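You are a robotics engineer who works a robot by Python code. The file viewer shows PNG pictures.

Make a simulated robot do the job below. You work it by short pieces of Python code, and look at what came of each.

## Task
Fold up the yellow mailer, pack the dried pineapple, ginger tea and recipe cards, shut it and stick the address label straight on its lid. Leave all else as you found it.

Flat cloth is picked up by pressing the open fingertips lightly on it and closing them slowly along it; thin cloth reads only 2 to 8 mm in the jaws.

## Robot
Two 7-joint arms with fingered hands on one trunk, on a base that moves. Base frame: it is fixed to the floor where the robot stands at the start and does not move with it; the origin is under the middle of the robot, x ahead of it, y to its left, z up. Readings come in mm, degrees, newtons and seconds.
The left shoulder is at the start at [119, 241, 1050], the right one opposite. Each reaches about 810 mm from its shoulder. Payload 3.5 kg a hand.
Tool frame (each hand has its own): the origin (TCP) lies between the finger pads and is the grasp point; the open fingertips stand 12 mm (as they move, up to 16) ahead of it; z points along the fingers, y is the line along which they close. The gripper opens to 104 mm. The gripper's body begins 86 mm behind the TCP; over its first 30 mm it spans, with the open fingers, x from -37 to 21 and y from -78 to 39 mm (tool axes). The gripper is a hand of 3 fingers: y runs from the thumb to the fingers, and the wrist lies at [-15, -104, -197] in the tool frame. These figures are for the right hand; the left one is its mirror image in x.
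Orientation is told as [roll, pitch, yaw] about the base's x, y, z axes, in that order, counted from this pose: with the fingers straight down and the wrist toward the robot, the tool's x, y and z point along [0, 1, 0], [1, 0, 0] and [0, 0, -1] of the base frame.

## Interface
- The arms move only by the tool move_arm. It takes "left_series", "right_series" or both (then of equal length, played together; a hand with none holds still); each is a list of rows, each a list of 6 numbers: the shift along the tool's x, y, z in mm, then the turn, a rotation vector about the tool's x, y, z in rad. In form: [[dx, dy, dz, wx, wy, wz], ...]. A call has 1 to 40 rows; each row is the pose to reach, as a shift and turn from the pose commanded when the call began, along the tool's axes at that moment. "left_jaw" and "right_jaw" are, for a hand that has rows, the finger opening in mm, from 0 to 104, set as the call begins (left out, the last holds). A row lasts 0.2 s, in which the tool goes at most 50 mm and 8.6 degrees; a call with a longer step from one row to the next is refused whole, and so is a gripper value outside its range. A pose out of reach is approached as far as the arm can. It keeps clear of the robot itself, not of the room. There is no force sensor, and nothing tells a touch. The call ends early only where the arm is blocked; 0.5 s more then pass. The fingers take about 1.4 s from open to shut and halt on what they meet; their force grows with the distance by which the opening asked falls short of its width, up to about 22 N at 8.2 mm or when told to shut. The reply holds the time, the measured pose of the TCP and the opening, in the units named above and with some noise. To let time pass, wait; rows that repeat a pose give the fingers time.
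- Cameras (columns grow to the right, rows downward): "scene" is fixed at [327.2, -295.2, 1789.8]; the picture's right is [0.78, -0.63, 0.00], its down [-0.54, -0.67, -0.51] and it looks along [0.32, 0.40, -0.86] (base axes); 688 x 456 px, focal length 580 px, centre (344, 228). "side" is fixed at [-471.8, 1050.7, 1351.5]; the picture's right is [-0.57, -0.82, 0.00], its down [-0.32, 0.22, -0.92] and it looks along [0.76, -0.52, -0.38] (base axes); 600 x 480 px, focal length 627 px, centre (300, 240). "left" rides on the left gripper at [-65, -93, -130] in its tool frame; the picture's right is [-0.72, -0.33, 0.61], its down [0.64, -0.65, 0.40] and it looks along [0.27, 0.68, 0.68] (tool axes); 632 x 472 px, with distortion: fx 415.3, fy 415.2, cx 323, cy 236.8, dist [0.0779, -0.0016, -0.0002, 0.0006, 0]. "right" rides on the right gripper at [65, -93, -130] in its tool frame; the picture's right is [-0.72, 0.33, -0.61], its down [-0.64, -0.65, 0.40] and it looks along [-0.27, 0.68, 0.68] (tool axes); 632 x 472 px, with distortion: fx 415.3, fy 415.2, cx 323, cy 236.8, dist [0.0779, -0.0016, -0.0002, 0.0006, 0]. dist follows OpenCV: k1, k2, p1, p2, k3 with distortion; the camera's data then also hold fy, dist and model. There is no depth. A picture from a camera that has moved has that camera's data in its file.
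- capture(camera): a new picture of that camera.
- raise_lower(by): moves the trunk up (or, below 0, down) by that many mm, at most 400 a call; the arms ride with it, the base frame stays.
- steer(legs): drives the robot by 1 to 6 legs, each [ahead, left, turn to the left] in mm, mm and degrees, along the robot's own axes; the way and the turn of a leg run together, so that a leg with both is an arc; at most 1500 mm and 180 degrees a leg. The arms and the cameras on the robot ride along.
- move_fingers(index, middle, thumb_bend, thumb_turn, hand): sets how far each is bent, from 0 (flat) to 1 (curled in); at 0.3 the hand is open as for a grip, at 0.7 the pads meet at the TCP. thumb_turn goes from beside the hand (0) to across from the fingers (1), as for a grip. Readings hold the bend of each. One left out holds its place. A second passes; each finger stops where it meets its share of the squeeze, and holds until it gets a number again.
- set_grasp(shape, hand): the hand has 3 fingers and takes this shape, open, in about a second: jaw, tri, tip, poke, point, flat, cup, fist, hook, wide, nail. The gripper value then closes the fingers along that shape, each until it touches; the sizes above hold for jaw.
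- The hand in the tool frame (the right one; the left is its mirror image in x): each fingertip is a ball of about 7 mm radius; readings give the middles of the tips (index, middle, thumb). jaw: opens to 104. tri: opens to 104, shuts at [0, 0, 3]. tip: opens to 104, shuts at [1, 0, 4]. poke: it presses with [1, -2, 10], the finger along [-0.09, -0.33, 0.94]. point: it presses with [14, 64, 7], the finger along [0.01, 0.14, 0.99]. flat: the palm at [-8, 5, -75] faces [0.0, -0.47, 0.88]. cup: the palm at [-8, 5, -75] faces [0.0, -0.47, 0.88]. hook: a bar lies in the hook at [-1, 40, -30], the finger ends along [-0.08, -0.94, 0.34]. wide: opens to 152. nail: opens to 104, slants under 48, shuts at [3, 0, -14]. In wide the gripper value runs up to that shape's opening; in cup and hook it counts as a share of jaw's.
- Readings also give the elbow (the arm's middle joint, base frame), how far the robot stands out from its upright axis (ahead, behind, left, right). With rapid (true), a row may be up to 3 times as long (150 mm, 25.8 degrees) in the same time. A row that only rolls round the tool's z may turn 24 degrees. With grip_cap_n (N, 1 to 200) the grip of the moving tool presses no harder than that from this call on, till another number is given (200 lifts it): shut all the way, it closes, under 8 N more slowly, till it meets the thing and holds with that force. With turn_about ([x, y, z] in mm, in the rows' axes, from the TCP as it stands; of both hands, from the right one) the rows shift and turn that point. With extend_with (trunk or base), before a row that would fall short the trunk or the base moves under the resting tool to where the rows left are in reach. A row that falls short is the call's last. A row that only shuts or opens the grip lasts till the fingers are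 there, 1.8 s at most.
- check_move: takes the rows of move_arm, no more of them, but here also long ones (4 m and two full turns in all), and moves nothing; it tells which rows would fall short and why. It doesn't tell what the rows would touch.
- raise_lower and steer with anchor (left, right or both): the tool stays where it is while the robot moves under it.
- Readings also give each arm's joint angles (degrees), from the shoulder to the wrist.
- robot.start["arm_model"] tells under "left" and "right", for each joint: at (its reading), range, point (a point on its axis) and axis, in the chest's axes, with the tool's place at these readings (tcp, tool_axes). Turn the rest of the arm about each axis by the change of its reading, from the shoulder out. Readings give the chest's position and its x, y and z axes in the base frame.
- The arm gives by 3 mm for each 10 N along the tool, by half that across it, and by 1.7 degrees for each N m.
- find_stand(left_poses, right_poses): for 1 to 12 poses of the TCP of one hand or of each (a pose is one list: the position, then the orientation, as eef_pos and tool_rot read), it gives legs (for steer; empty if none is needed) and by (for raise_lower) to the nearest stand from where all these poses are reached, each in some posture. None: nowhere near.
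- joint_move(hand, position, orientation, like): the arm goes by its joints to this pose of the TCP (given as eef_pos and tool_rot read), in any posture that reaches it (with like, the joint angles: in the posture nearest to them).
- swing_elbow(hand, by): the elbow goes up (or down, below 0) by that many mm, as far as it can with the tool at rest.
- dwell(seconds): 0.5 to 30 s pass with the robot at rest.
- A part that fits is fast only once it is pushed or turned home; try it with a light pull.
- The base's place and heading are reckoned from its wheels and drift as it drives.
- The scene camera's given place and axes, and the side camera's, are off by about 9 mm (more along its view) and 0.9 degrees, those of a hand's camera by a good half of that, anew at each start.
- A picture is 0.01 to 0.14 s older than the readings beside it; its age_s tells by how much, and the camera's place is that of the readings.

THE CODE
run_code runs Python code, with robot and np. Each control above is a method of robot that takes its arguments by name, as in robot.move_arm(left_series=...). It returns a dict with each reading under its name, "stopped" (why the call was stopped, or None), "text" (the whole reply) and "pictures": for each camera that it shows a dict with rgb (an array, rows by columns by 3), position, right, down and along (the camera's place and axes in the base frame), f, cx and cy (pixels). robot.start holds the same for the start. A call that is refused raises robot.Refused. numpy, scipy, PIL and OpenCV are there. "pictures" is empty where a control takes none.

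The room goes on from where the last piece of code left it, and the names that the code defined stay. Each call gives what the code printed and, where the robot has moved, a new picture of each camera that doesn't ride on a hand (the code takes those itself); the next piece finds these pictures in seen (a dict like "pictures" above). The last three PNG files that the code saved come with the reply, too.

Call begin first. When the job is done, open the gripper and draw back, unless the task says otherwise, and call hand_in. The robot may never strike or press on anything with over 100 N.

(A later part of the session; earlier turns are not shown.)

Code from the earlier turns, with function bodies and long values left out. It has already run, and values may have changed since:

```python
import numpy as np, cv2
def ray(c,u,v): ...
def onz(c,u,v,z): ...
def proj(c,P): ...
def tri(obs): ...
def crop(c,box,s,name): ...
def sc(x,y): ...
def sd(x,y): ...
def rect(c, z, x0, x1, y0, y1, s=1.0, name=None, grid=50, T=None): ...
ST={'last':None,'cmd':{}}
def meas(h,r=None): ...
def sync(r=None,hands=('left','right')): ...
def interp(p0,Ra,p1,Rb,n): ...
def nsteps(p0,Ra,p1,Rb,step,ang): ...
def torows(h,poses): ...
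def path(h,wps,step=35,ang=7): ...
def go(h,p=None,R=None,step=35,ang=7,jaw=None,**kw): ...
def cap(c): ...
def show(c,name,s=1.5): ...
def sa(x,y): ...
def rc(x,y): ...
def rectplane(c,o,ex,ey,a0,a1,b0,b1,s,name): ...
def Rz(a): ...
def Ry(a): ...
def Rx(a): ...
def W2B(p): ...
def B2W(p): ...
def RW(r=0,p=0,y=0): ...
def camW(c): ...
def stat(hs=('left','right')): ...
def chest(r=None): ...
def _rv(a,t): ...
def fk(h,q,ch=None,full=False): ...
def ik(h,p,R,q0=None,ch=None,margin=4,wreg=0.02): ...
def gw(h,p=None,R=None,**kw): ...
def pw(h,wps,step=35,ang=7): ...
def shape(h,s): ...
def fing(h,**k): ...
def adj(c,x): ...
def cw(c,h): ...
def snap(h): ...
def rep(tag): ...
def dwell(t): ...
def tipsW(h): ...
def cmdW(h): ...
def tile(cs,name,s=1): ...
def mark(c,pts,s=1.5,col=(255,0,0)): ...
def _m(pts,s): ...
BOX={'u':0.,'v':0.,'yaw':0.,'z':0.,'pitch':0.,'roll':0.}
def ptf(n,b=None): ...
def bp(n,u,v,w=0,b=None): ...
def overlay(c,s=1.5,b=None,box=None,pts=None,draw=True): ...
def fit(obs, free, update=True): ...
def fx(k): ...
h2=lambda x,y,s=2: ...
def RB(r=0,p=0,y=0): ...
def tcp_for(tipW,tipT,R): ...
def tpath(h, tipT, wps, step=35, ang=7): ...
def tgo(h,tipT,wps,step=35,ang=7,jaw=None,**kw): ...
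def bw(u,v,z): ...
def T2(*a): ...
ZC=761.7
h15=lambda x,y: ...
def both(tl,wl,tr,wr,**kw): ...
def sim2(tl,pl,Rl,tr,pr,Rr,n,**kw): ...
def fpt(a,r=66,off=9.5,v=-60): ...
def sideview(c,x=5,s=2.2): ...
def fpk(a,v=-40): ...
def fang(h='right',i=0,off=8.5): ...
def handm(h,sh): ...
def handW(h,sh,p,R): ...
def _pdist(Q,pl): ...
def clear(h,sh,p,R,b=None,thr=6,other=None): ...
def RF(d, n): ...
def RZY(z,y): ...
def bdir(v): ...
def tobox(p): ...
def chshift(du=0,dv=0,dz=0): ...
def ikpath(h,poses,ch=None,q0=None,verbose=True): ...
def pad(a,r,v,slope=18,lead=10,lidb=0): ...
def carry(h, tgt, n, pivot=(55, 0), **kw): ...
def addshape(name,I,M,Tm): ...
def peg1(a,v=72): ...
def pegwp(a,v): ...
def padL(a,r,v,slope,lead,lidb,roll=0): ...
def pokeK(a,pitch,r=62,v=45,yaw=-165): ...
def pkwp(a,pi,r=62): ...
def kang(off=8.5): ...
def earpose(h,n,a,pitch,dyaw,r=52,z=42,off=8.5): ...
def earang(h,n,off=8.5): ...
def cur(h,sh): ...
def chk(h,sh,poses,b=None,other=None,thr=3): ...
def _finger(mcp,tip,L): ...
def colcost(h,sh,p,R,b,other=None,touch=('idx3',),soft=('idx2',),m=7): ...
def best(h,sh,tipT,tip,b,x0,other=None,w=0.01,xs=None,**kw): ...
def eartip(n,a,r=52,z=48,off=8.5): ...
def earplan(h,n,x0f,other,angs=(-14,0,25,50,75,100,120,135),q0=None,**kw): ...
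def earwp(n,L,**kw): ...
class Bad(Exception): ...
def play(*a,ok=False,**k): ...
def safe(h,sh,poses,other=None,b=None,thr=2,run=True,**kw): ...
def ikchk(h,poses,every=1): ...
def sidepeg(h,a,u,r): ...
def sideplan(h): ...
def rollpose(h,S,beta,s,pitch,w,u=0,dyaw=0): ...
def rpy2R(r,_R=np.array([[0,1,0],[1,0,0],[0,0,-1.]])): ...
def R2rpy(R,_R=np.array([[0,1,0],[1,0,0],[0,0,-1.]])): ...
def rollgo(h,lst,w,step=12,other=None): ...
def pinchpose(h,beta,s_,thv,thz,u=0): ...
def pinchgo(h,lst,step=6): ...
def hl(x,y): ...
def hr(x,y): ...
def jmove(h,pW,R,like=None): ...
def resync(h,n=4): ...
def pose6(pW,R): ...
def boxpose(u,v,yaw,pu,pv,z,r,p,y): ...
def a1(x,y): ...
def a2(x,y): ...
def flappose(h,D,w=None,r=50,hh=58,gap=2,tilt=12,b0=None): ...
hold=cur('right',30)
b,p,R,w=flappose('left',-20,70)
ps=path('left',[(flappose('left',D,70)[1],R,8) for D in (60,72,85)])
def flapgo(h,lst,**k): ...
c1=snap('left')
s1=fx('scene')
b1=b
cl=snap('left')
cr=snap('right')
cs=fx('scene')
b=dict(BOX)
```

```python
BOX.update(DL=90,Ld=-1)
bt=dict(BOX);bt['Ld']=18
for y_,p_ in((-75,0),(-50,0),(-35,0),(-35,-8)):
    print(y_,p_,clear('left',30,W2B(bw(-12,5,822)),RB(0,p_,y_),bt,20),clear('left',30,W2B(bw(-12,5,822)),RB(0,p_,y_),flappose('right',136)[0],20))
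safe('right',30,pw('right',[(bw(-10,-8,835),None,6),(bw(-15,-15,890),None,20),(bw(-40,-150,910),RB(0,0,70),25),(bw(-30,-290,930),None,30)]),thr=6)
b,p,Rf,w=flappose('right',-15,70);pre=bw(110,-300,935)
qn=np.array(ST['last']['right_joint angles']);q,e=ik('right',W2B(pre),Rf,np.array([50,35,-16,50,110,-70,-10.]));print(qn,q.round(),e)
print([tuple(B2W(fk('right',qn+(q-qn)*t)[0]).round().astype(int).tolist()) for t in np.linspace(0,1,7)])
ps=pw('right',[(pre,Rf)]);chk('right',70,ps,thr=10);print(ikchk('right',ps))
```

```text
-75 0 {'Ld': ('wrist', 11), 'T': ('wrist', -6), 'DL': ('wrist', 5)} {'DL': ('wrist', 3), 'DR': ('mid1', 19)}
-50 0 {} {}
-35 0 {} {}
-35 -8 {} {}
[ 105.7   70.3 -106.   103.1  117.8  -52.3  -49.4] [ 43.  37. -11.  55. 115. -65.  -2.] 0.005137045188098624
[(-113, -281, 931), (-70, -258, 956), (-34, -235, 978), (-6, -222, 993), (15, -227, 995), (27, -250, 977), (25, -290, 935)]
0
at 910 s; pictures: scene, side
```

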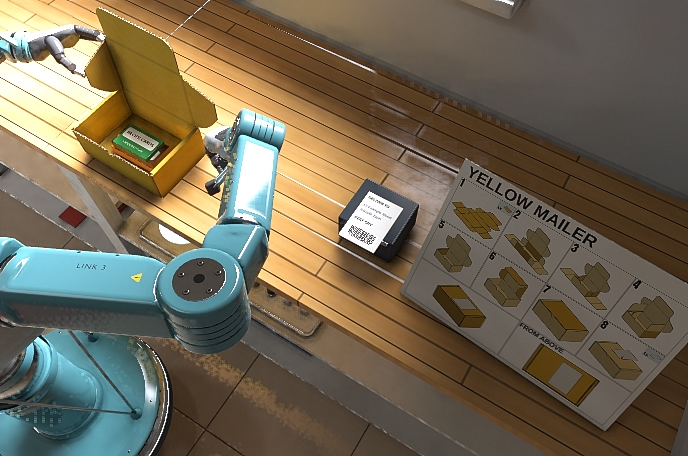

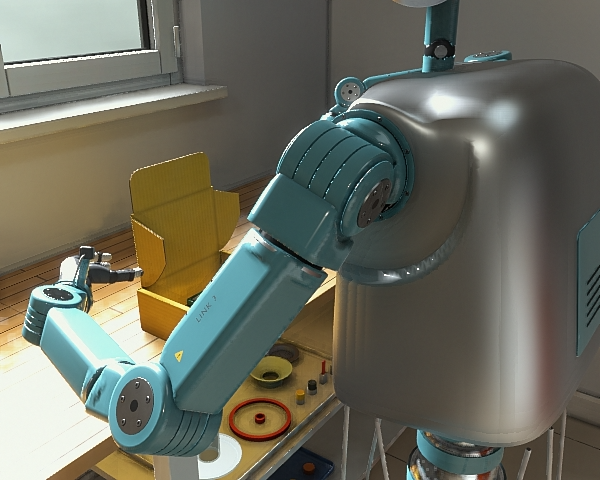

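```python
play(right=ps,rj=70);stat(['right'])
r=robot.swing_elbow(hand='right',by=-90);ST['last']=r;stat(['right'])
safe('left',66,pw('left',[(bw(60,200,915),None,20),(bw(-60,200,920),RB(-30,0,-30),25),(bw(-70,100,905),RB(0,0,-45),25),(bw(-30,10,895),RB(0,0,-50),20)]),thr=10,lj=34)
safe('left',34,pw('left',[(bw(-8,5,870),None,15),(bw(-8,5,832),None,15)]),thr=10);stat(['left']);e0=meas('left')[0][2]-832
play(left=pw('left',[(bw(-8,5,820-e0),None,5)]));hold=cur('left',34)
stat()
cl=snap('left');cr=snap('right');tile([overlay(cl,1),overlay(cr,1)],'a.png',1.4)
```

```text
right W [  25.8 -292.4  934.9] rpy [78.   0.  -0.1] err [ 0.8 -2.4 -0.1] w 72.4 tips [  68.2 -286.8  939.7] [  68.5 -290.4  923. ] [ -17.6 -289.   934.4] q [ 56.  51. -54.  55. 157. -53. -18.] elb [-345. -451. 1036.]
right W [  25.3 -292.4  935.4] rpy [78.  -0.1 -0.1] err [ 0.3 -2.4  0.4] w 72.4 tips [  67.7 -286.9  940.3] [  68.  -290.4  923.6] [ -18.1 -289.1  934.8] q [ 46.  21.  21.  55.  83. -82.   0.] elb [-324. -351.  958.]
  15 {'DL': ('mid1', 8)}
left W [-91.9  13.7 832. ] rpy [ -0.2  -0.1 -49.8] err [ 1.1 -1.3  0. ] w 35.6 tips [-81.   -8.4 827.9] [-67.9   1.4 827.9] [-108.3   33.2  828.7] q [ 53.  21. -57. 101.  42. -70.  12.] elb [-300.  331.  967.]
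left W [-93.1  14.2 822.3] rpy [ -0.2  -0.4 -49.9] err [-0.1 -0.8  2.3] w 35.8 tips [-82.2  -8.  818.3] [-69.1   1.8 818.3] [-109.5   33.8  818.8] q [ 52.  21. -57. 100.  41. -69.  11.] elb [-300.  332.  964.]
right W [  24.9 -292.2  935.9] rpy [77.9 -0.1 -0.1] err [-0.1 -2.2  0.9] w 72.4 tips [  67.3 -286.6  940.8] [  67.6 -290.2  924.1] [ -18.5 -288.8  935.3] q [ 46.  21.  21.  55.  83. -82.   0.] elb [-324. -351.  958.]
at 923 s; pictures: scene, side, a.png
```

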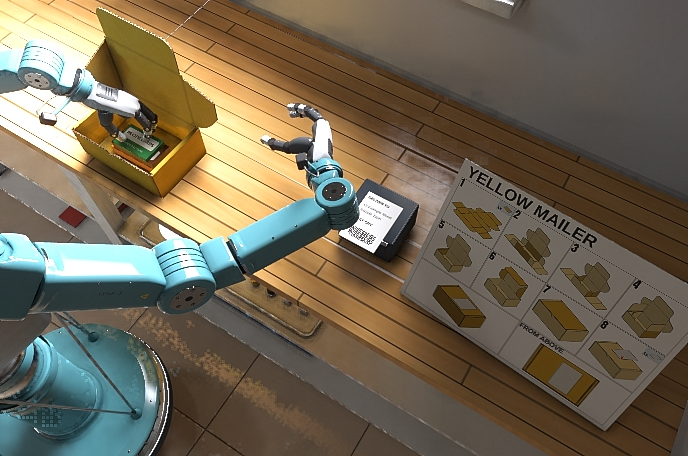

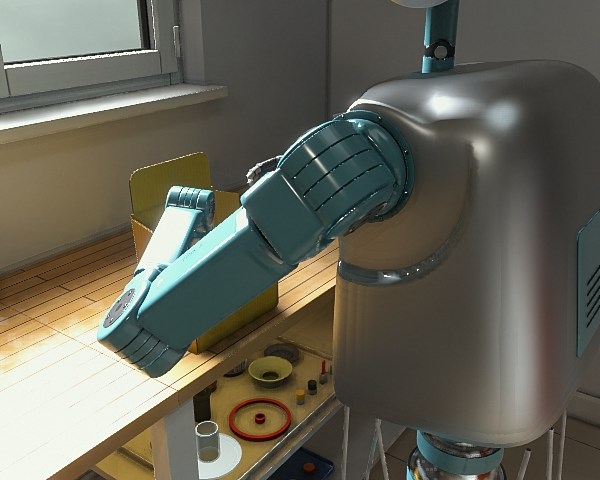

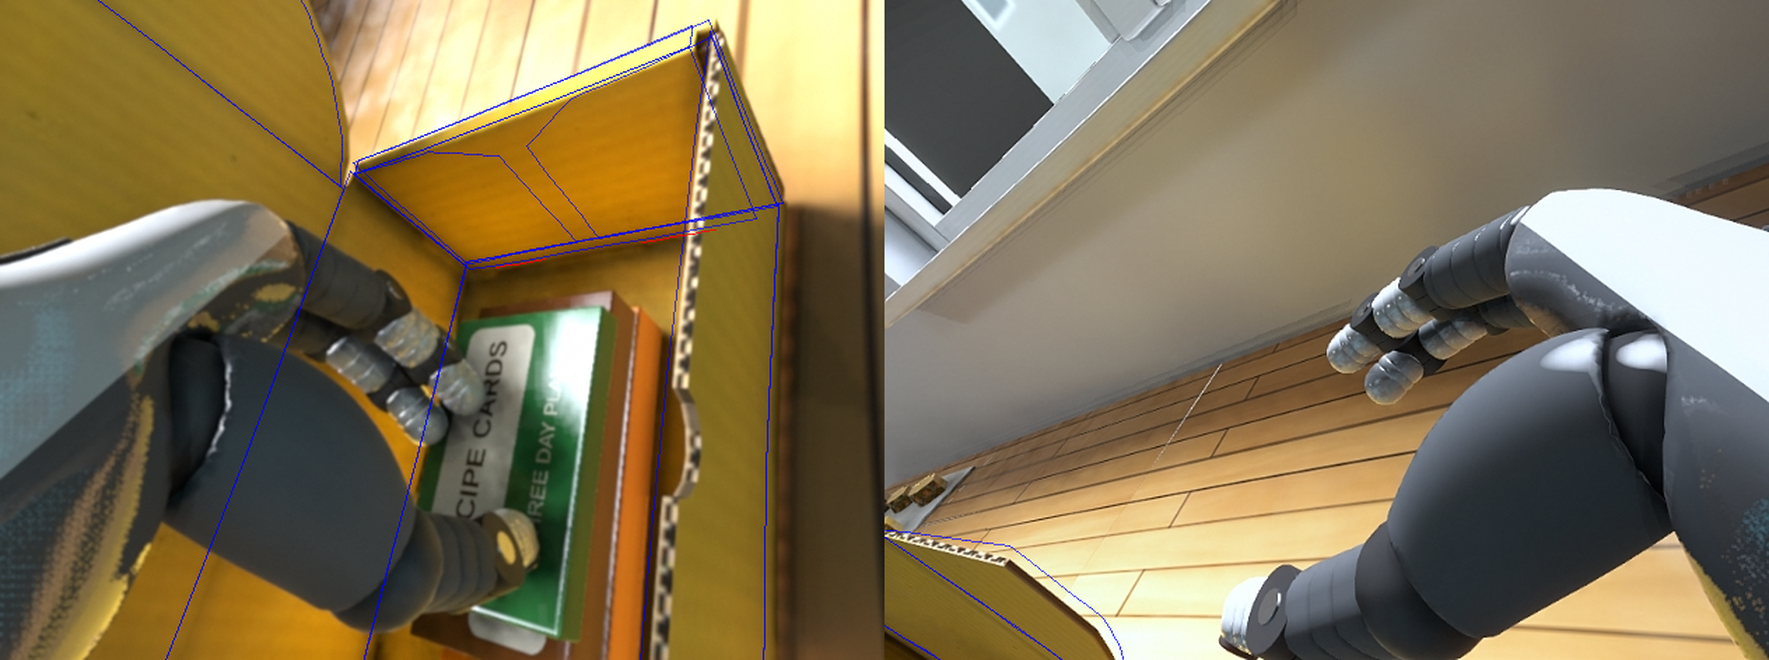

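```python
gw('left',cmdW('left')-[0,0,1.5]);hold=cur('left',34)
b,p,R,w=flappose('right',-20,70)
safe('right',70,path('right',[(p+W2B([0,-70,10])-W2B([0,0,0]),R,30),(p,R,15)]),hold,thr=4)
ps=path('right',[(flappose('right',D,70)[1],R,8) for D in (0,15,30,45,60,72,85)]);assert ikchk('right',ps)==0;play(right=ps)
c0=snap('right')
b=flapgo('right',[(95,64),(105,56),(115,None)],r=52)
b=flapgo('right',[(126,None),(136,None)],r=50)
stat()
cl=snap('left');cr=snap('right');cs=fx('scene');tile([overlay(cl,1,b),overlay(cr,1,b),c0],'a.png',1.4);overlay(cs,3,b,box=(0,0,300,230)).save('b.png')
```

```text
95 64 51.6 [array([  93., -103.,  148.]), array([  96., -106.,  132.]), array([  29., -105.,  142.])]
105 56 58.8 [array([ 90., -92., 147.]), array([ 89., -95., 130.]), array([ 16., -95., 142.])]
115 51 55.0 [array([ 88., -83., 147.]), array([ 87., -88., 129.]), array([ 18., -85., 141.])]
126 46 45.0 [array([ 90., -74., 147.]), array([ 88., -78., 130.]), array([ 28., -77., 141.])]
136 42 40.8 [array([ 86., -67., 146.]), array([ 87., -70., 129.]), array([ 32., -70., 140.])]
left W [-93.3  13.8 822.3] rpy [ -0.2  -0.3 -49.9] err [-0.3 -1.2  3.8] w 32.7 tips [-83.8  -7.4 818.5] [-69.9   2.7 819.8] [-107.6   30.6  818.7] q [ 52.  21. -57. 100.  41. -69.  11.] elb [-299.  330.  963.]
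right W [-25.  -62.  902.5] rpy [77.9 -0.3  0. ] err [ 0.3 -1.1  0. ] w 40.8 tips [  1.  -56.7 908.2] [  2.3 -59.6 890.5] [-52.5 -59.6 902. ] q [ 25.  12.  -8.  90.  78. -50.  20.] elb [-404. -290.  890.]
at 935 s; pictures: scene, side, a.png, b.png
```

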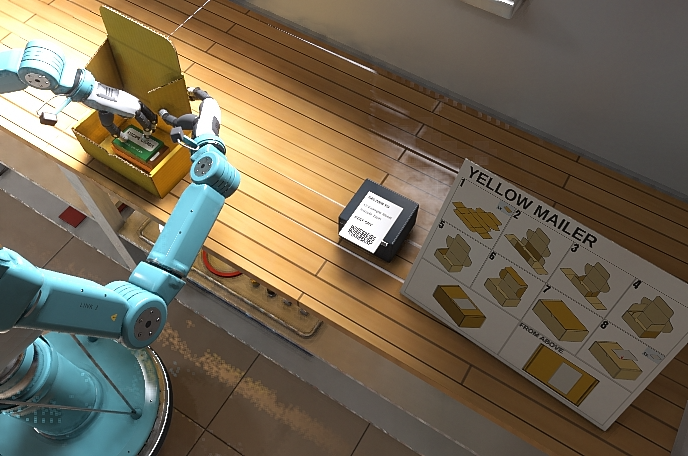

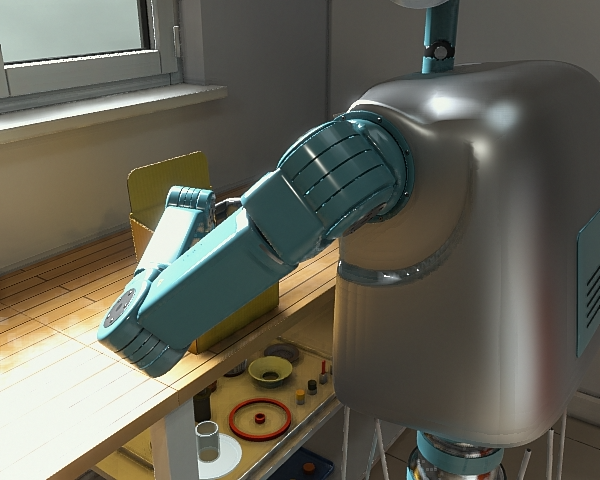

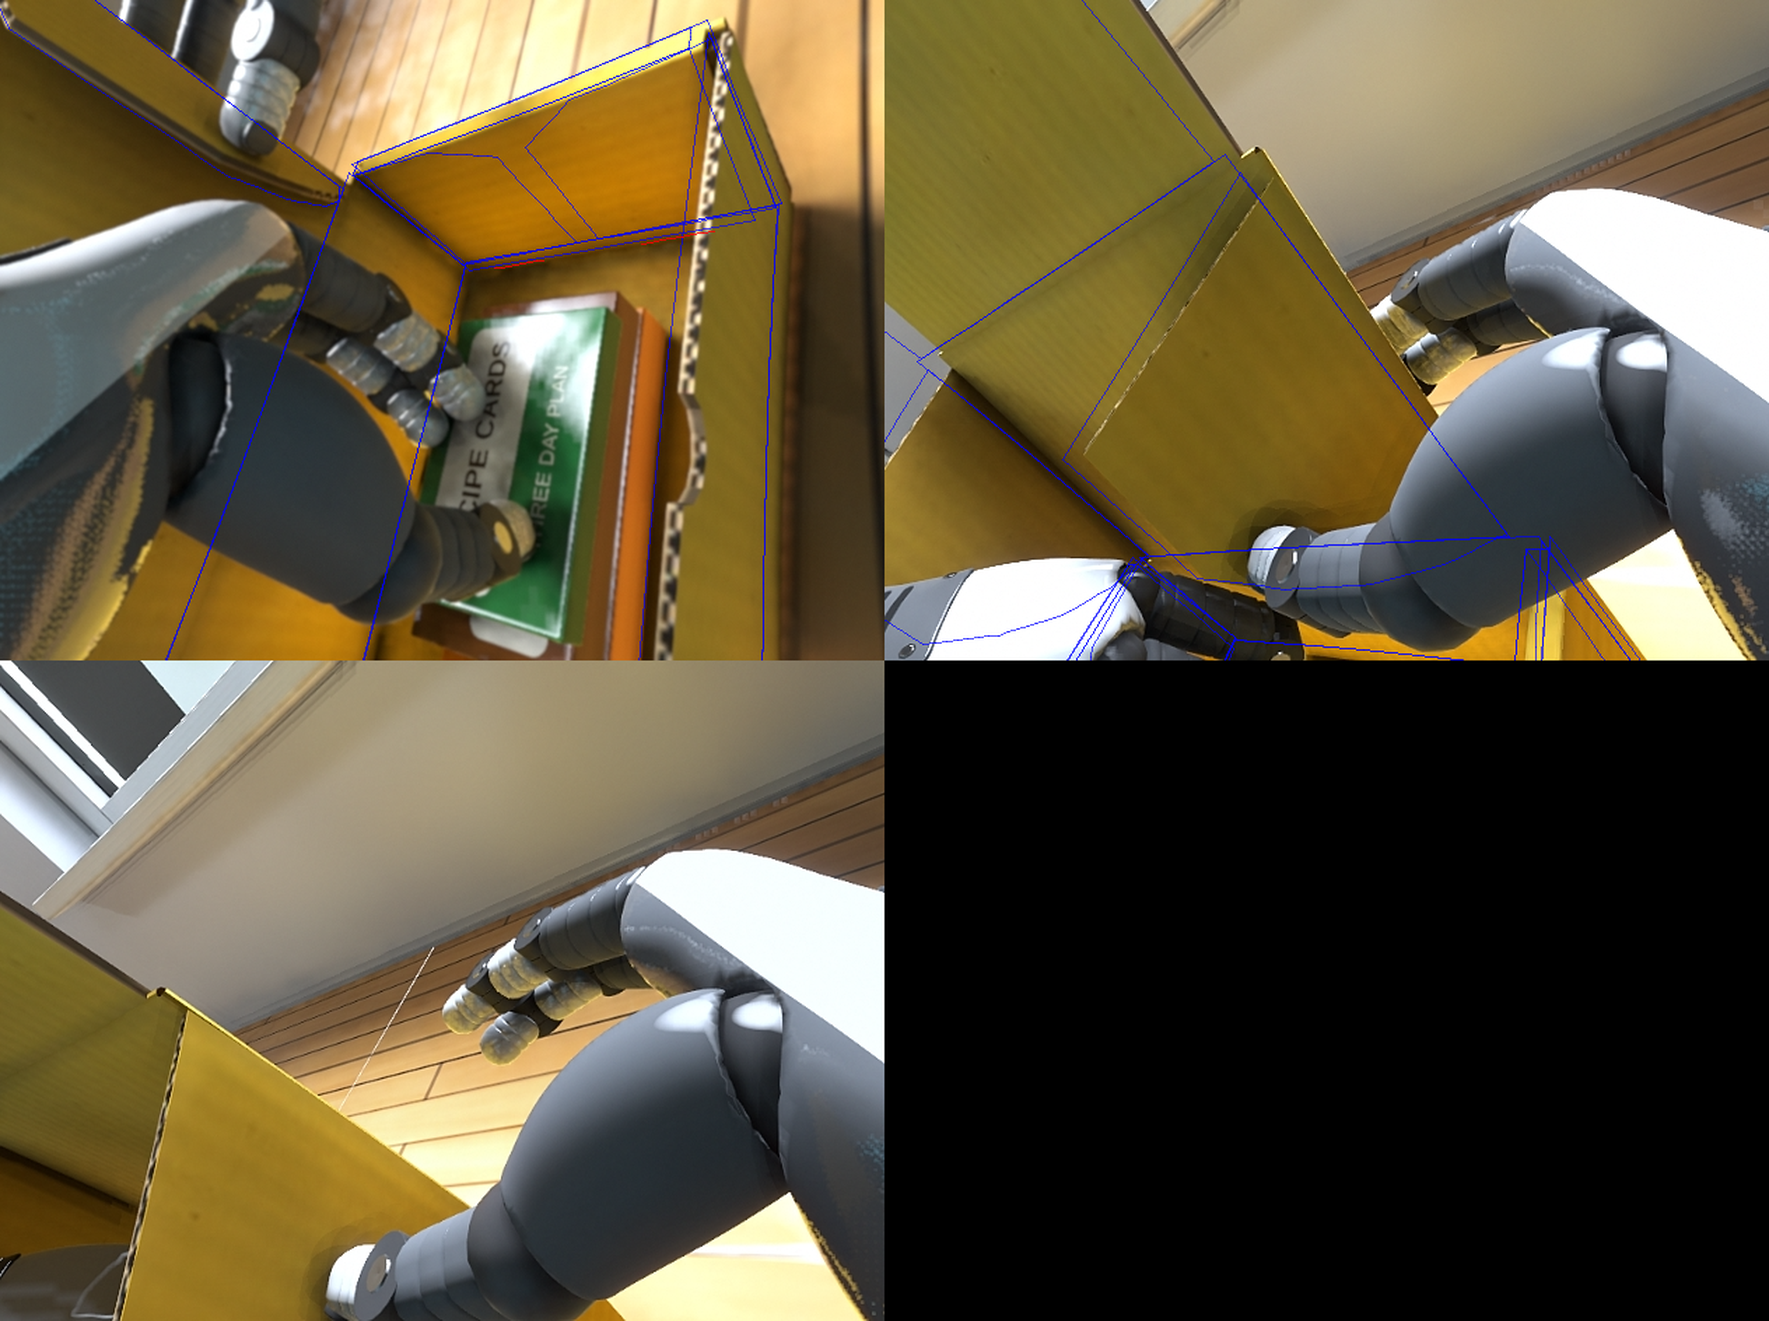

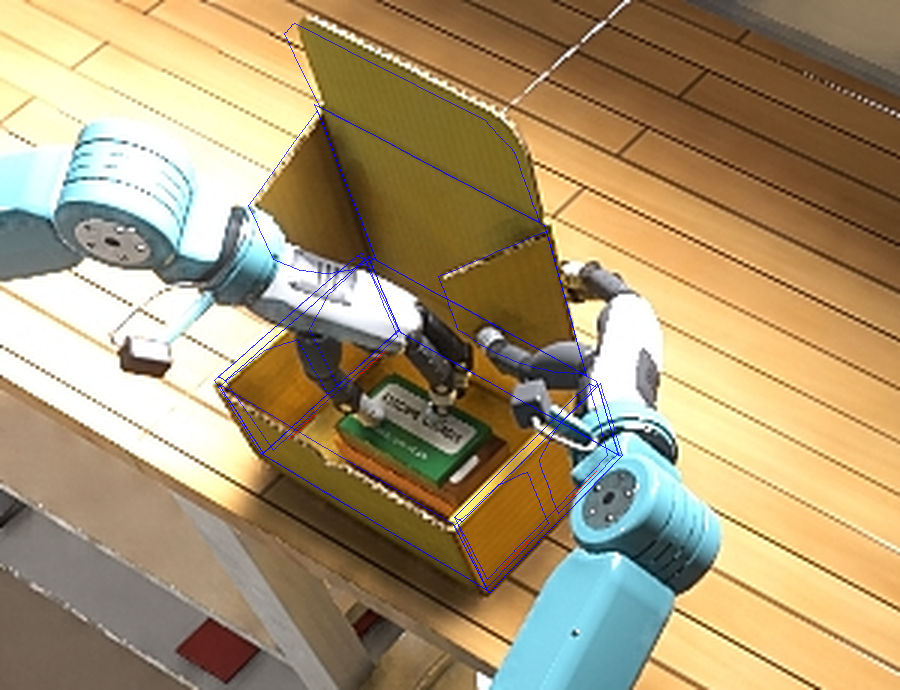

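```python
b=flapgo('right',[(139,39)],r=50)
b=flapgo('right',[(115,54),(95,62),(78,66)],r=52)
BOX['DR']=90
play(right=pw('right',[(cmdW('right')+[0,-70,10],None,15)]))
safe('left',34,pw('left',[(bw(-8,5,835),None,6),(bw(-14,5,875),None,15),(bw(-70,60,905),None,20),(bw(-110,190,915),RB(0,0,-55),25)]),thr=6)
safe('right',66,pw('right',[(bw(-40,-220,925),RB(45,0,25),25),(bw(-110,-190,915),RB(0,0,55),25)]),thr=10,rj=40)
stat()
cl=snap('left');cr=snap('right');cs=fx('scene');tile([overlay(cl,1),overlay(cr,1)],'a.png',1.4);overlay(cs,4,box=(0,0,300,230)).save('b.png')
```

```text
139 39 39.5 [array([ 85., -66., 146.]), array([ 88., -68., 128.]), array([ 34., -68., 140.])]
115 54 55.7 [array([ 88., -82., 148.]), array([ 90., -86., 131.]), array([ 20., -84., 142.])]
95 62 61.7 [array([  98., -100.,  147.]), array([  96., -104.,  129.]), array([  20., -103.,  140.])]
78 66 65.5 [array([ 104., -117.,  146.]), array([ 105., -120.,  130.]), array([  23., -118.,  141.])]
left W [-194.1  198.2  913.4] rpy [  0.    0.  -55.1] err [ 0.9 -1.8 -1.6] w 34.0 tips [-184.3  174.6  909.8] [-171.9  185.1  910.8] [-208.7  219.   910.5] q [ 41.  63. -37. 135.  70. -67.   3.] elb [-410.  509. 1053.]
right W [-194.7 -180.7  914.9] rpy [ 0.  -0.3 55.2] err [ 0.3 -0.7 -0.1] w 38.4 tips [-184.8 -155.3  910.9] [-170.7 -165.3  911.4] [-210.3 -202.3  911.5] q [ 28.  48. -18. 135.  66. -84.  -3.] elb [-417. -450.  978.]
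at 948 s; pictures: scene, side, a.png, b.png
```

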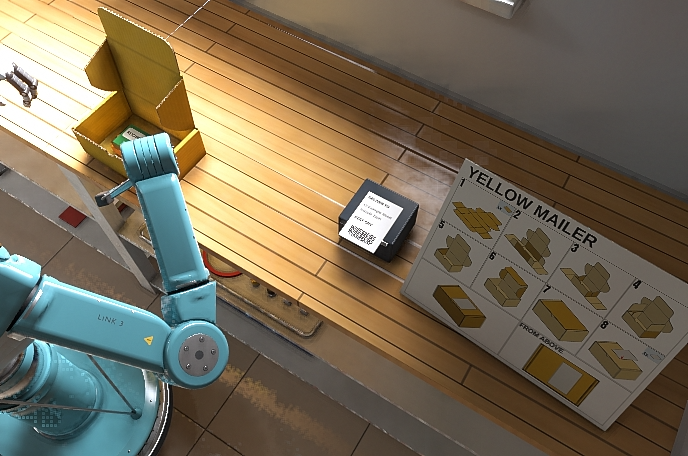

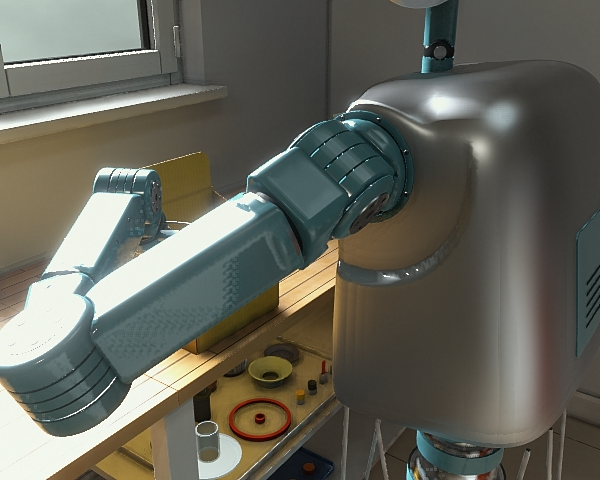

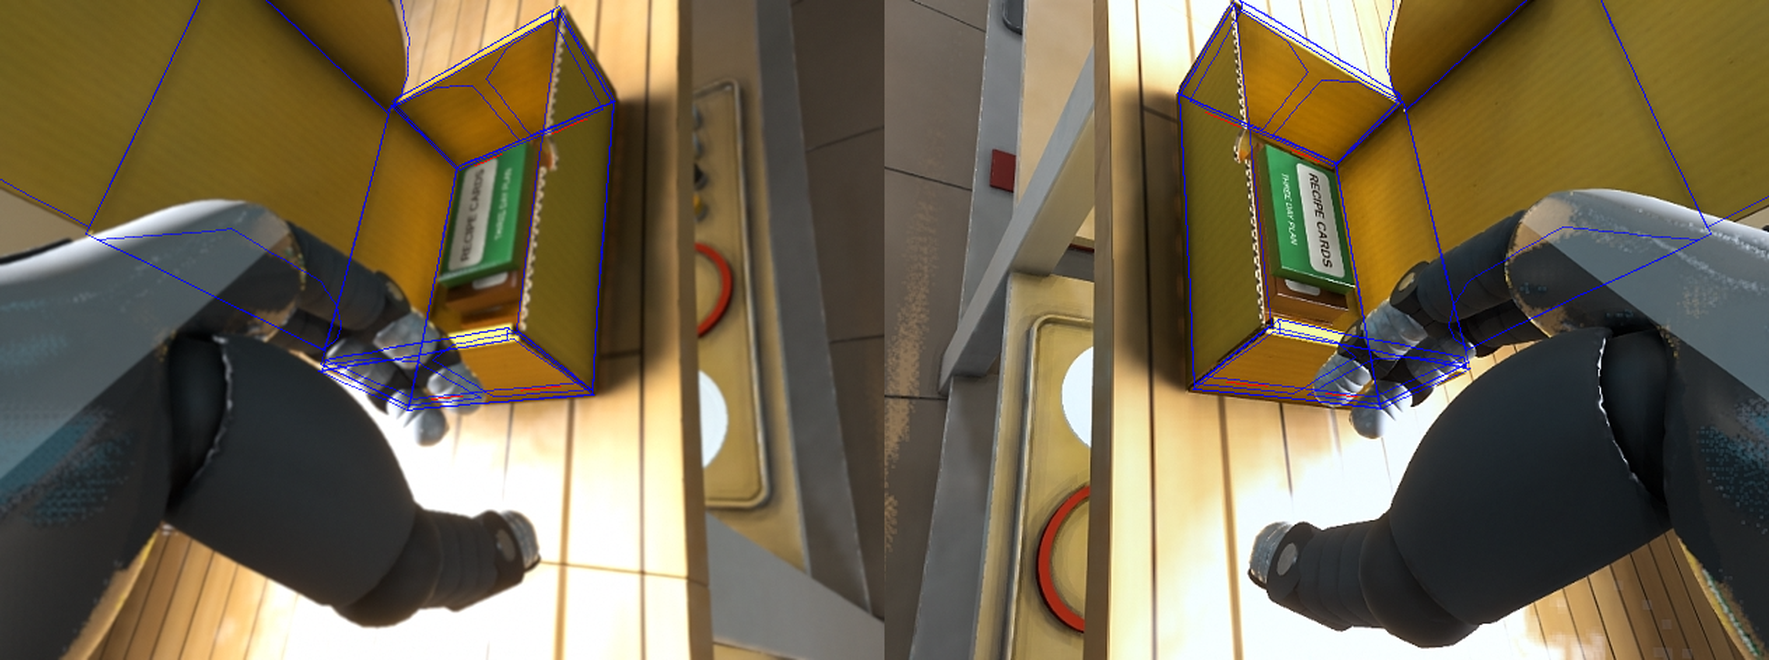

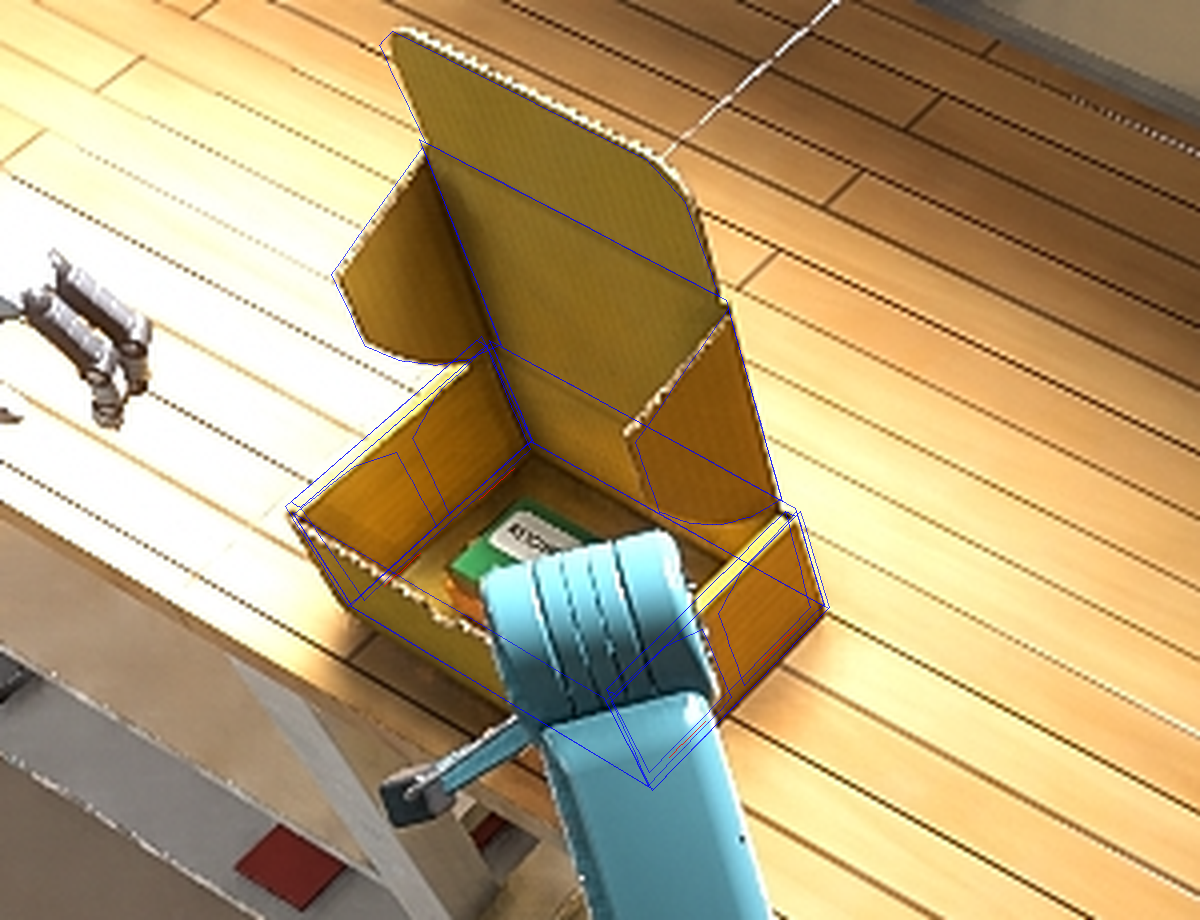

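```python
fit([(cs,('DR',259,-172),(626/4,433/4)),(cs,('DL',259,172),(338/4,277/4)),(cs,('T',291,-95),(724/4,303/4)),(cs,('T',291,95),(428/4,145/4)),(cs,('T',350,95),(392/4,45/4))],['Ld','T','DL','DR'])
def lidb(th,T,b0=None):
    b=dict(b0 or BOX);b['Ld']=180-b['K']-th;b['T']=T;return b
def tent(T,D=142.5):
    t=np.radians(T);d=-139*np.cos(t)+np.sqrt(D*D-(139*np.sin(t))**2);return np.degrees(np.arcsin(d*np.sin(t)/D)),d
def thumbT(w): return (0,-4-55*w/104,2)
def p1pose(th,w=70,s=45,v=-62):
    b=lidb(th,0);t=bp('T',291+s,v,-8.5,b);rho=np.radians(np.clip((90-th)*.6,0,55));ti=np.radians(np.interp(th,[0,90],[28,8]))
    y=np.array([np.cos(rho),0,np.sin(rho)]);z=np.array([0,np.cos(ti),0])+np.sin(ti)*np.array([np.sin(rho),0,-np.cos(rho)])*.6+np.sin(ti)*np.array([0,0,-.5])
    R=RZY(bdir(z),bdir(y));return b,tcp_for(t,thumbT(w),R),R
Rh=RB(0,-50,-90);holdL=(80,tcp_for(bw(-5,111.5,ZC+87),(2.5,3+55*80/104,3.5),Rh),Rh)
print('holdL',clear('left',*holdL,thr=8),ik('left',holdL[1],Rh)[0].round(),ik('left',holdL[1],Rh)[1])
q=np.array([45,25,0,60,90,-60,0.])
for th in (100,90,75,60,45,30,15,2):
    b,p,R=p1pose(th);q,e=ik('right',p,R,q)
    print(th,tobox(B2W(p)).round(),clear('right',70,p,R,b,5,holdL),'L',clear('left',*holdL,b,6),q.round(),round(e))
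def tuckpose(th,T,s,w,pitch,yaw,v=-15,b0=None):
    b=lidb(th,T,b0);t=bp('T',291+s,v,-8.5,b);R=RB(0,pitch,yaw);return b,tcp_for(t,thumbT(w),R),R
for yw in (0,15,30):
    q=np.array([20,30,-20,130,50,-70,20.]);print('yaw',yw)
    for T,s_,pi,th in [(0,55,-20,None),(30,55,-30,None),(60,52,-42,None),(88,45,-48,None),(100,45,-42,25),(110,45,-38,35)]:
        b,p,R=tuckpose(tent(T)[0] if th is None else th,T,s_,85,pi,yw);q,e=ik('right',p,R,q)
        print(T,tobox(B2W(p)).round(),clear('right',85,p,R,b,8),q.round(),round(e),B2W(p+R@[-15,-104,-197]).round())
```

```text
{'Ld': -1.2, 'T': -1.0, 'DL': 93.2, 'DR': 95.9} res [-0.3  0.5  0.  -0.1 -0.9 -1.7 -0.5 -0.8 -1.  -1.5]
holdL {'SL': ('mid3', -3), 'PL': ('mid3', -3), 'IL': ('mid3', -1)} [ 38.  21. -12.  54. 111. -92. -99.] 0.04742349661522243
100 [154. -64. 261.] {'T': ('th2', -5)} L {'SL': ('mid3', -3), 'PL': ('mid3', -3), 'IL': ('mid3', -1)} [ 48.  10. -10.  76.  76. -53.  31.] 0
90 [122. -64. 265.] {'T': ('th2', -4)} L {'SL': ('mid3', -3), 'PL': ('mid3', -3), 'IL': ('mid3', -1)} [ 42.  11. -10.  87.  73. -54.  37.] 0
75 [ 73. -63. 268.] {'T': ('th2', -4)} L {'SL': ('mid3', -3), 'PL': ('mid3', -3), 'IL': ('mid3', -1)} [ 34.  13.  -9. 101.  71. -52.  34.] 0
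60 [ 27. -62. 257.] {'T': ('th2', -2)} L {'SL': ('mid3', -3), 'PL': ('mid3', -3), 'IL': ('mid3', -1)} [ 25.  15.  -9. 111.  72. -49.  26.] 0
45 [-15. -61. 235.] {'T': ('th2', -1)} L {'SL': ('mid3', -3), 'PL': ('mid3', -3), 'IL': ('mid3', -1), 'DL': ('mid2', 5)} [ 16.  17.  -9. 118.  75. -45.  13.] 0
30 [-49. -60. 204.] {'T': ('th3', 0)} L {'SL': ('mid3', -3), 'PL': ('mid3', -3), 'IL': ('mid3', -1), 'DL': ('mid2', 4)} [  7.  17.  -8. 120.  82. -41.  -6.] 0
15 [-73. -58. 165.] {'T': ('th3', 0)} L {'Ld': ('mid2', 4), 'SL': ('mid3', -3), 'PL': ('mid3', -3), 'IL': ('mid3', -1), 'DL': ('mid2', 4)} [ -0.  13.  -6. 118.  92. -43. -31.] 0
2 [-85. -57. 127.] {'T': ('th3', -1)} L {'Ld': ('mid3', 4), 'SL': ('mid3', -3), 'PL': ('mid3', -3), 'IL': ('mid3', -1), 'DL': ('mid3', 4)} [ -4.   9.  -4. 112.  99. -47. -52.] 0
yaw 0
0 [-76. -15. 108.] {'T': ('th3', -1)} [ 19.   3. -55. 125. -35. -91.  45.] 0 [-326.  -20. 1019.]
30 [-77. -15.  90.] {'T': ('th3', -1)} [ 16.   9. -61. 122. -47. -81.  56.] 0 [-351.  -20.  970.]
60 [-66. -15.  82.] {'T': ('th3', 0)} [ 16.  13. -66. 115. -61. -74.  70.] 0 [-361.  -20.  920.]
88 [-51. -15. 103.] {'F': ('th3', 1), 'T': ('th3', -1)} [ 18.  13. -66. 114. -66. -72.  72.] 0 [-352.  -20.  919.]
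100 [-38. -15. 133.] {'T': ('th3', -1)} [ 21.  10. -63. 120. -53. -77.  60.] 0 [-333.  -20.  971.]
110 [-24. -15. 151.] {'T': ('th3', 0)} [ 25.   8. -59. 122. -45. -81.  54.] 0 [-312.  -20. 1004.]
yaw 15
0 [-78.  -3. 108.] {'T': ('th3', -1)} [ 17.   7. -50. 129. -22. -81.  33.] 0 [-318.  -50. 1019.]
30 [-79.  -4.  90.] {'T': ('th3', -1)} [ 11.  13. -53. 126. -34. -65.  42.] 0 [-342.  -58.  970.]
60 [-68.  -6.  82.] {'T': ('th3', 0)} [  7.  16. -54. 120. -52. -50.  58.] 0 [-351.  -65.  920.]
88 [-52.  -7. 103.] {'F': ('th3', 1), 'T': ('th3', -1)} [  8.  16. -53. 119. -57. -46.  62.] 0 [-342.  -67.  919.]
100 [-40.  -6. 133.] {'T': ('th3', -1)} [ 15.  15. -53. 125. -40. -57.  49.] 0 [-323.  -65.  971.]
110 [-25.  -5. 151.] {'T': ('th3', 0)} [ 21.  13. -51. 126. -30. -65.  43.] 0 [-303.  -62. 1004.]
yaw 30
0 [-82.   8. 108.] {'T': ('th3', -1)} [ 18.  11. -46. 130.  -5. -74.  22.] 0 [-303.  -78. 1019.]
30 [-83.   6.  90.] {'T': ('th3', -1)} [ 10.  16. -46. 128. -13. -54.  25.] 0 [-324.  -92.  970.]
60 [-71.   3.  82.] {'T': ('th3', 0)} [  2.  16. -41. 122. -23. -31.  30.] 0 [-330. -105.  920.]
88 [-55.   1. 103.] {'F': ('th3', 1), 'T': ('th3', -1)} [  2.  15. -39. 121. -25. -24.  31.] 0 [-320. -110.  919.]
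100 [-43.   3. 133.] {'T': ('th3', -1)} [ 11.  16. -42. 126. -14. -42.  27.] 0 [-302. -105.  971.]
110 [-29.   4. 151.] {'T': ('th3', 0)} [ 18.  15. -42. 127.  -8. -52.  24.] 0 [-283. -101. 1004.]
at 948 s; pictures: none, as the robot has not moved
```

```python
pH=B2W(holdL[1])
safe('left',80,pw('left',[(pH+[-30,70,70],RB(0,-35,-75),25),(pH+[0,15,30],Rh,15),(pH+[0,0,12],Rh,8)]),thr=5,lj=80)
stat(['left']);t_=np.mean([tobox(x) for x in tipsW('left')[:2]],0);print(t_)
c0=snap('left')
b,p,R=p1pose(100);pR=B2W(p)
safe('right',70,pw('right',[([-140,-260,980],RB(40,0,28),25),(pR+[0,-130,0],R,25)]),thr=10,rj=70)
stat(['right'])
cr=snap('right');tile([overlay(c0,1),overlay(cr,1)],'a.png',1.4)
```

```text
left W [-92.9 152.5 827.9] rpy [ -0.2 -50.1 -89.7] err [-0.4 -0.8 -0.3] w 80.6 tips [-99.  119.4 861.5] [-81.8 119.4 861.1] [-93.2 181.2 788.7] q [  40.   29.  -29.   57.  127.  -84. -100.] elb [-347.  381.  947.]
[ -5.4 109.4  99.6]
right W [  70.4 -184.7 1023.2] rpy [81.4 -0.1  0.1] err [ 1.7 -0.7  0.5] w 70.9 tips [ 112.3 -179.9 1028.8] [ 112.9 -181.9 1012.2] [  27.6 -181.7 1022.2] q [ 50.  23.  -5.  67.  93. -62.  19.] elb [-306. -349.  979.]
at 955 s; pictures: scene, side, a.png
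```

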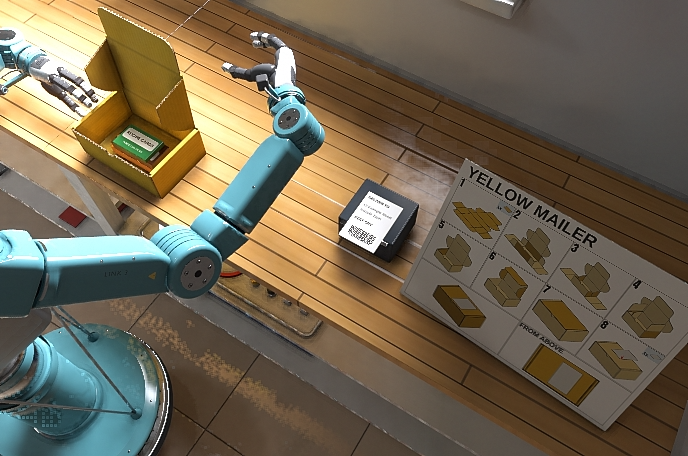

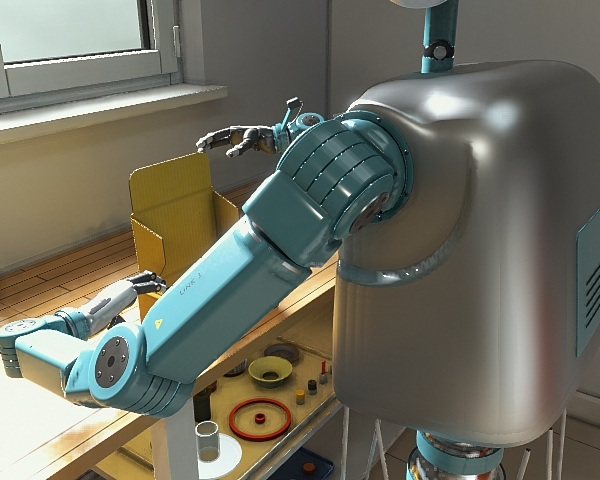

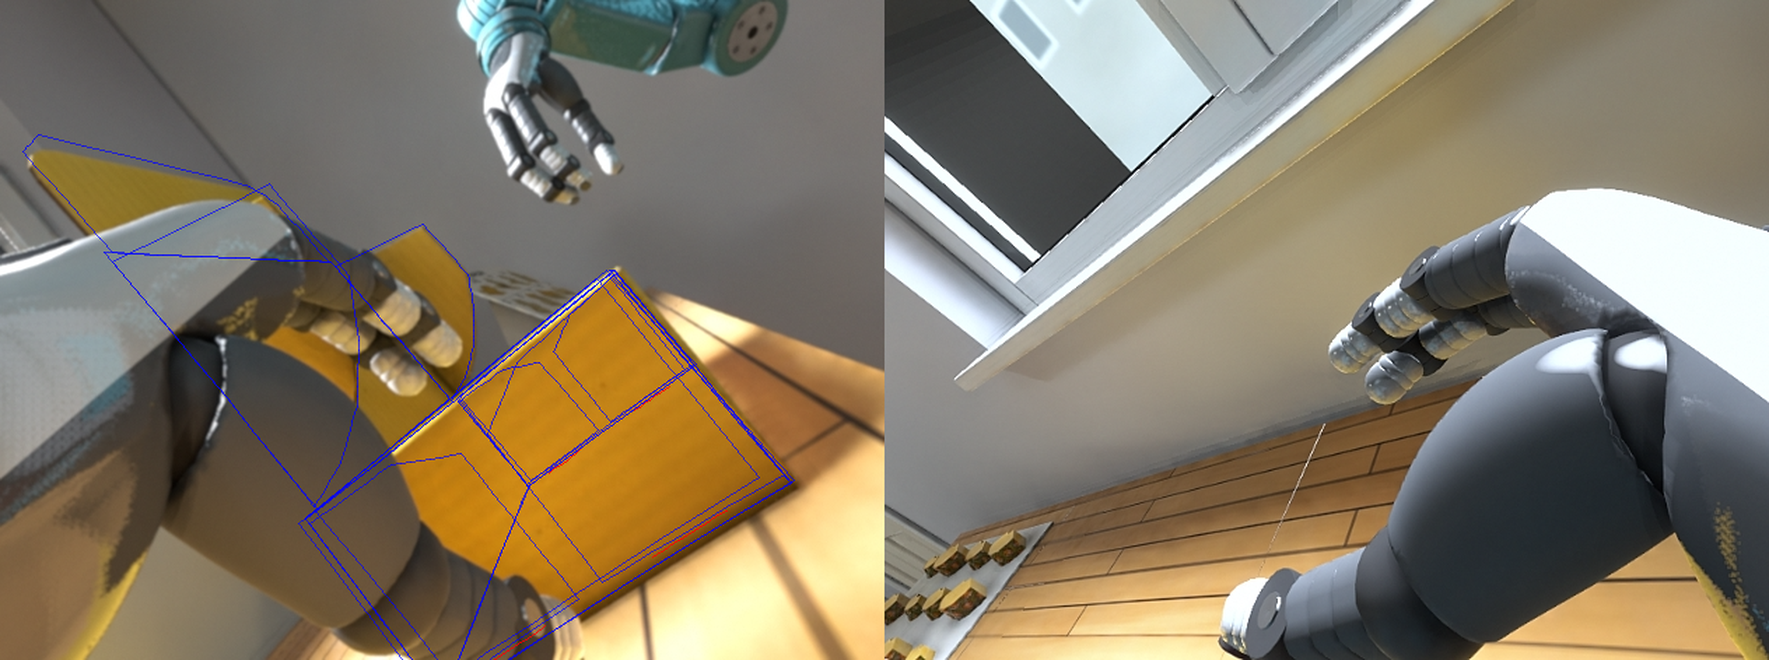

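```python
play(left=pw('left',[(pH+[0,0.5,-3],Rh,4)]));holdL=cur('left',80)
print([tobox(x).round(1) for x in tipsW('left')]);stat(['left'])
ps=path('right',[(p1pose(th)[1],p1pose(th)[2],14) for th in (100,90,75,60,45)],ang=4)
assert ikchk('right',ps)==0;play(right=ps);b=p1pose(45)[0];stat()
cl=snap('left');cr=snap('right');cs=fx('scene');tile([overlay(cl,1,b),overlay(cr,1,b)],'a.png',1.4);overlay(cs,4,b,box=(0,0,300,230)).save('b.png')
```

```text
[array([-12.3, 111. ,  86.7]), array([  4. , 111.2,  87.9]), array([ -7.7, 173.2,  12.9])]
left W [-92.3 154.6 813.9] rpy [ -0.3 -50.4 -89.6] err [0.2 0.8 0.7] w 81.4 tips [-97.3 121.  848.4] [-81.  121.2 849.6] [-92.7 183.2 774.6] q [  41.   27.  -29.   53.  126.  -85. -103.] elb [-346.  373.  948.]
left W [-92.5 153.2 813.8] rpy [ -0.3 -50.1 -89.7] err [-0.  -0.6  0.6] w 80.9 tips [-98.7 119.8 846.8] [-80.9 120.6 846.8] [-92.9 182.  774.6] q [  41.   27.  -29.   53.  126.  -85. -103.] elb [-341.  375.  948.]
right W [-99.3 -53.5 997.1] rpy [ 69.3 -25.6   4. ] err [ 0.7 -2.3 -0.1] w 69.6 tips [ -64.   -45.2 1019.2] [ -56.3  -50.2 1005.2] [-137.3  -53.3  977.2] q [ 17.  22. -13. 118.  76. -39.  16.] elb [-446. -343.  891.]
at 961 s; pictures: scene, side, a.png, b.png
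```

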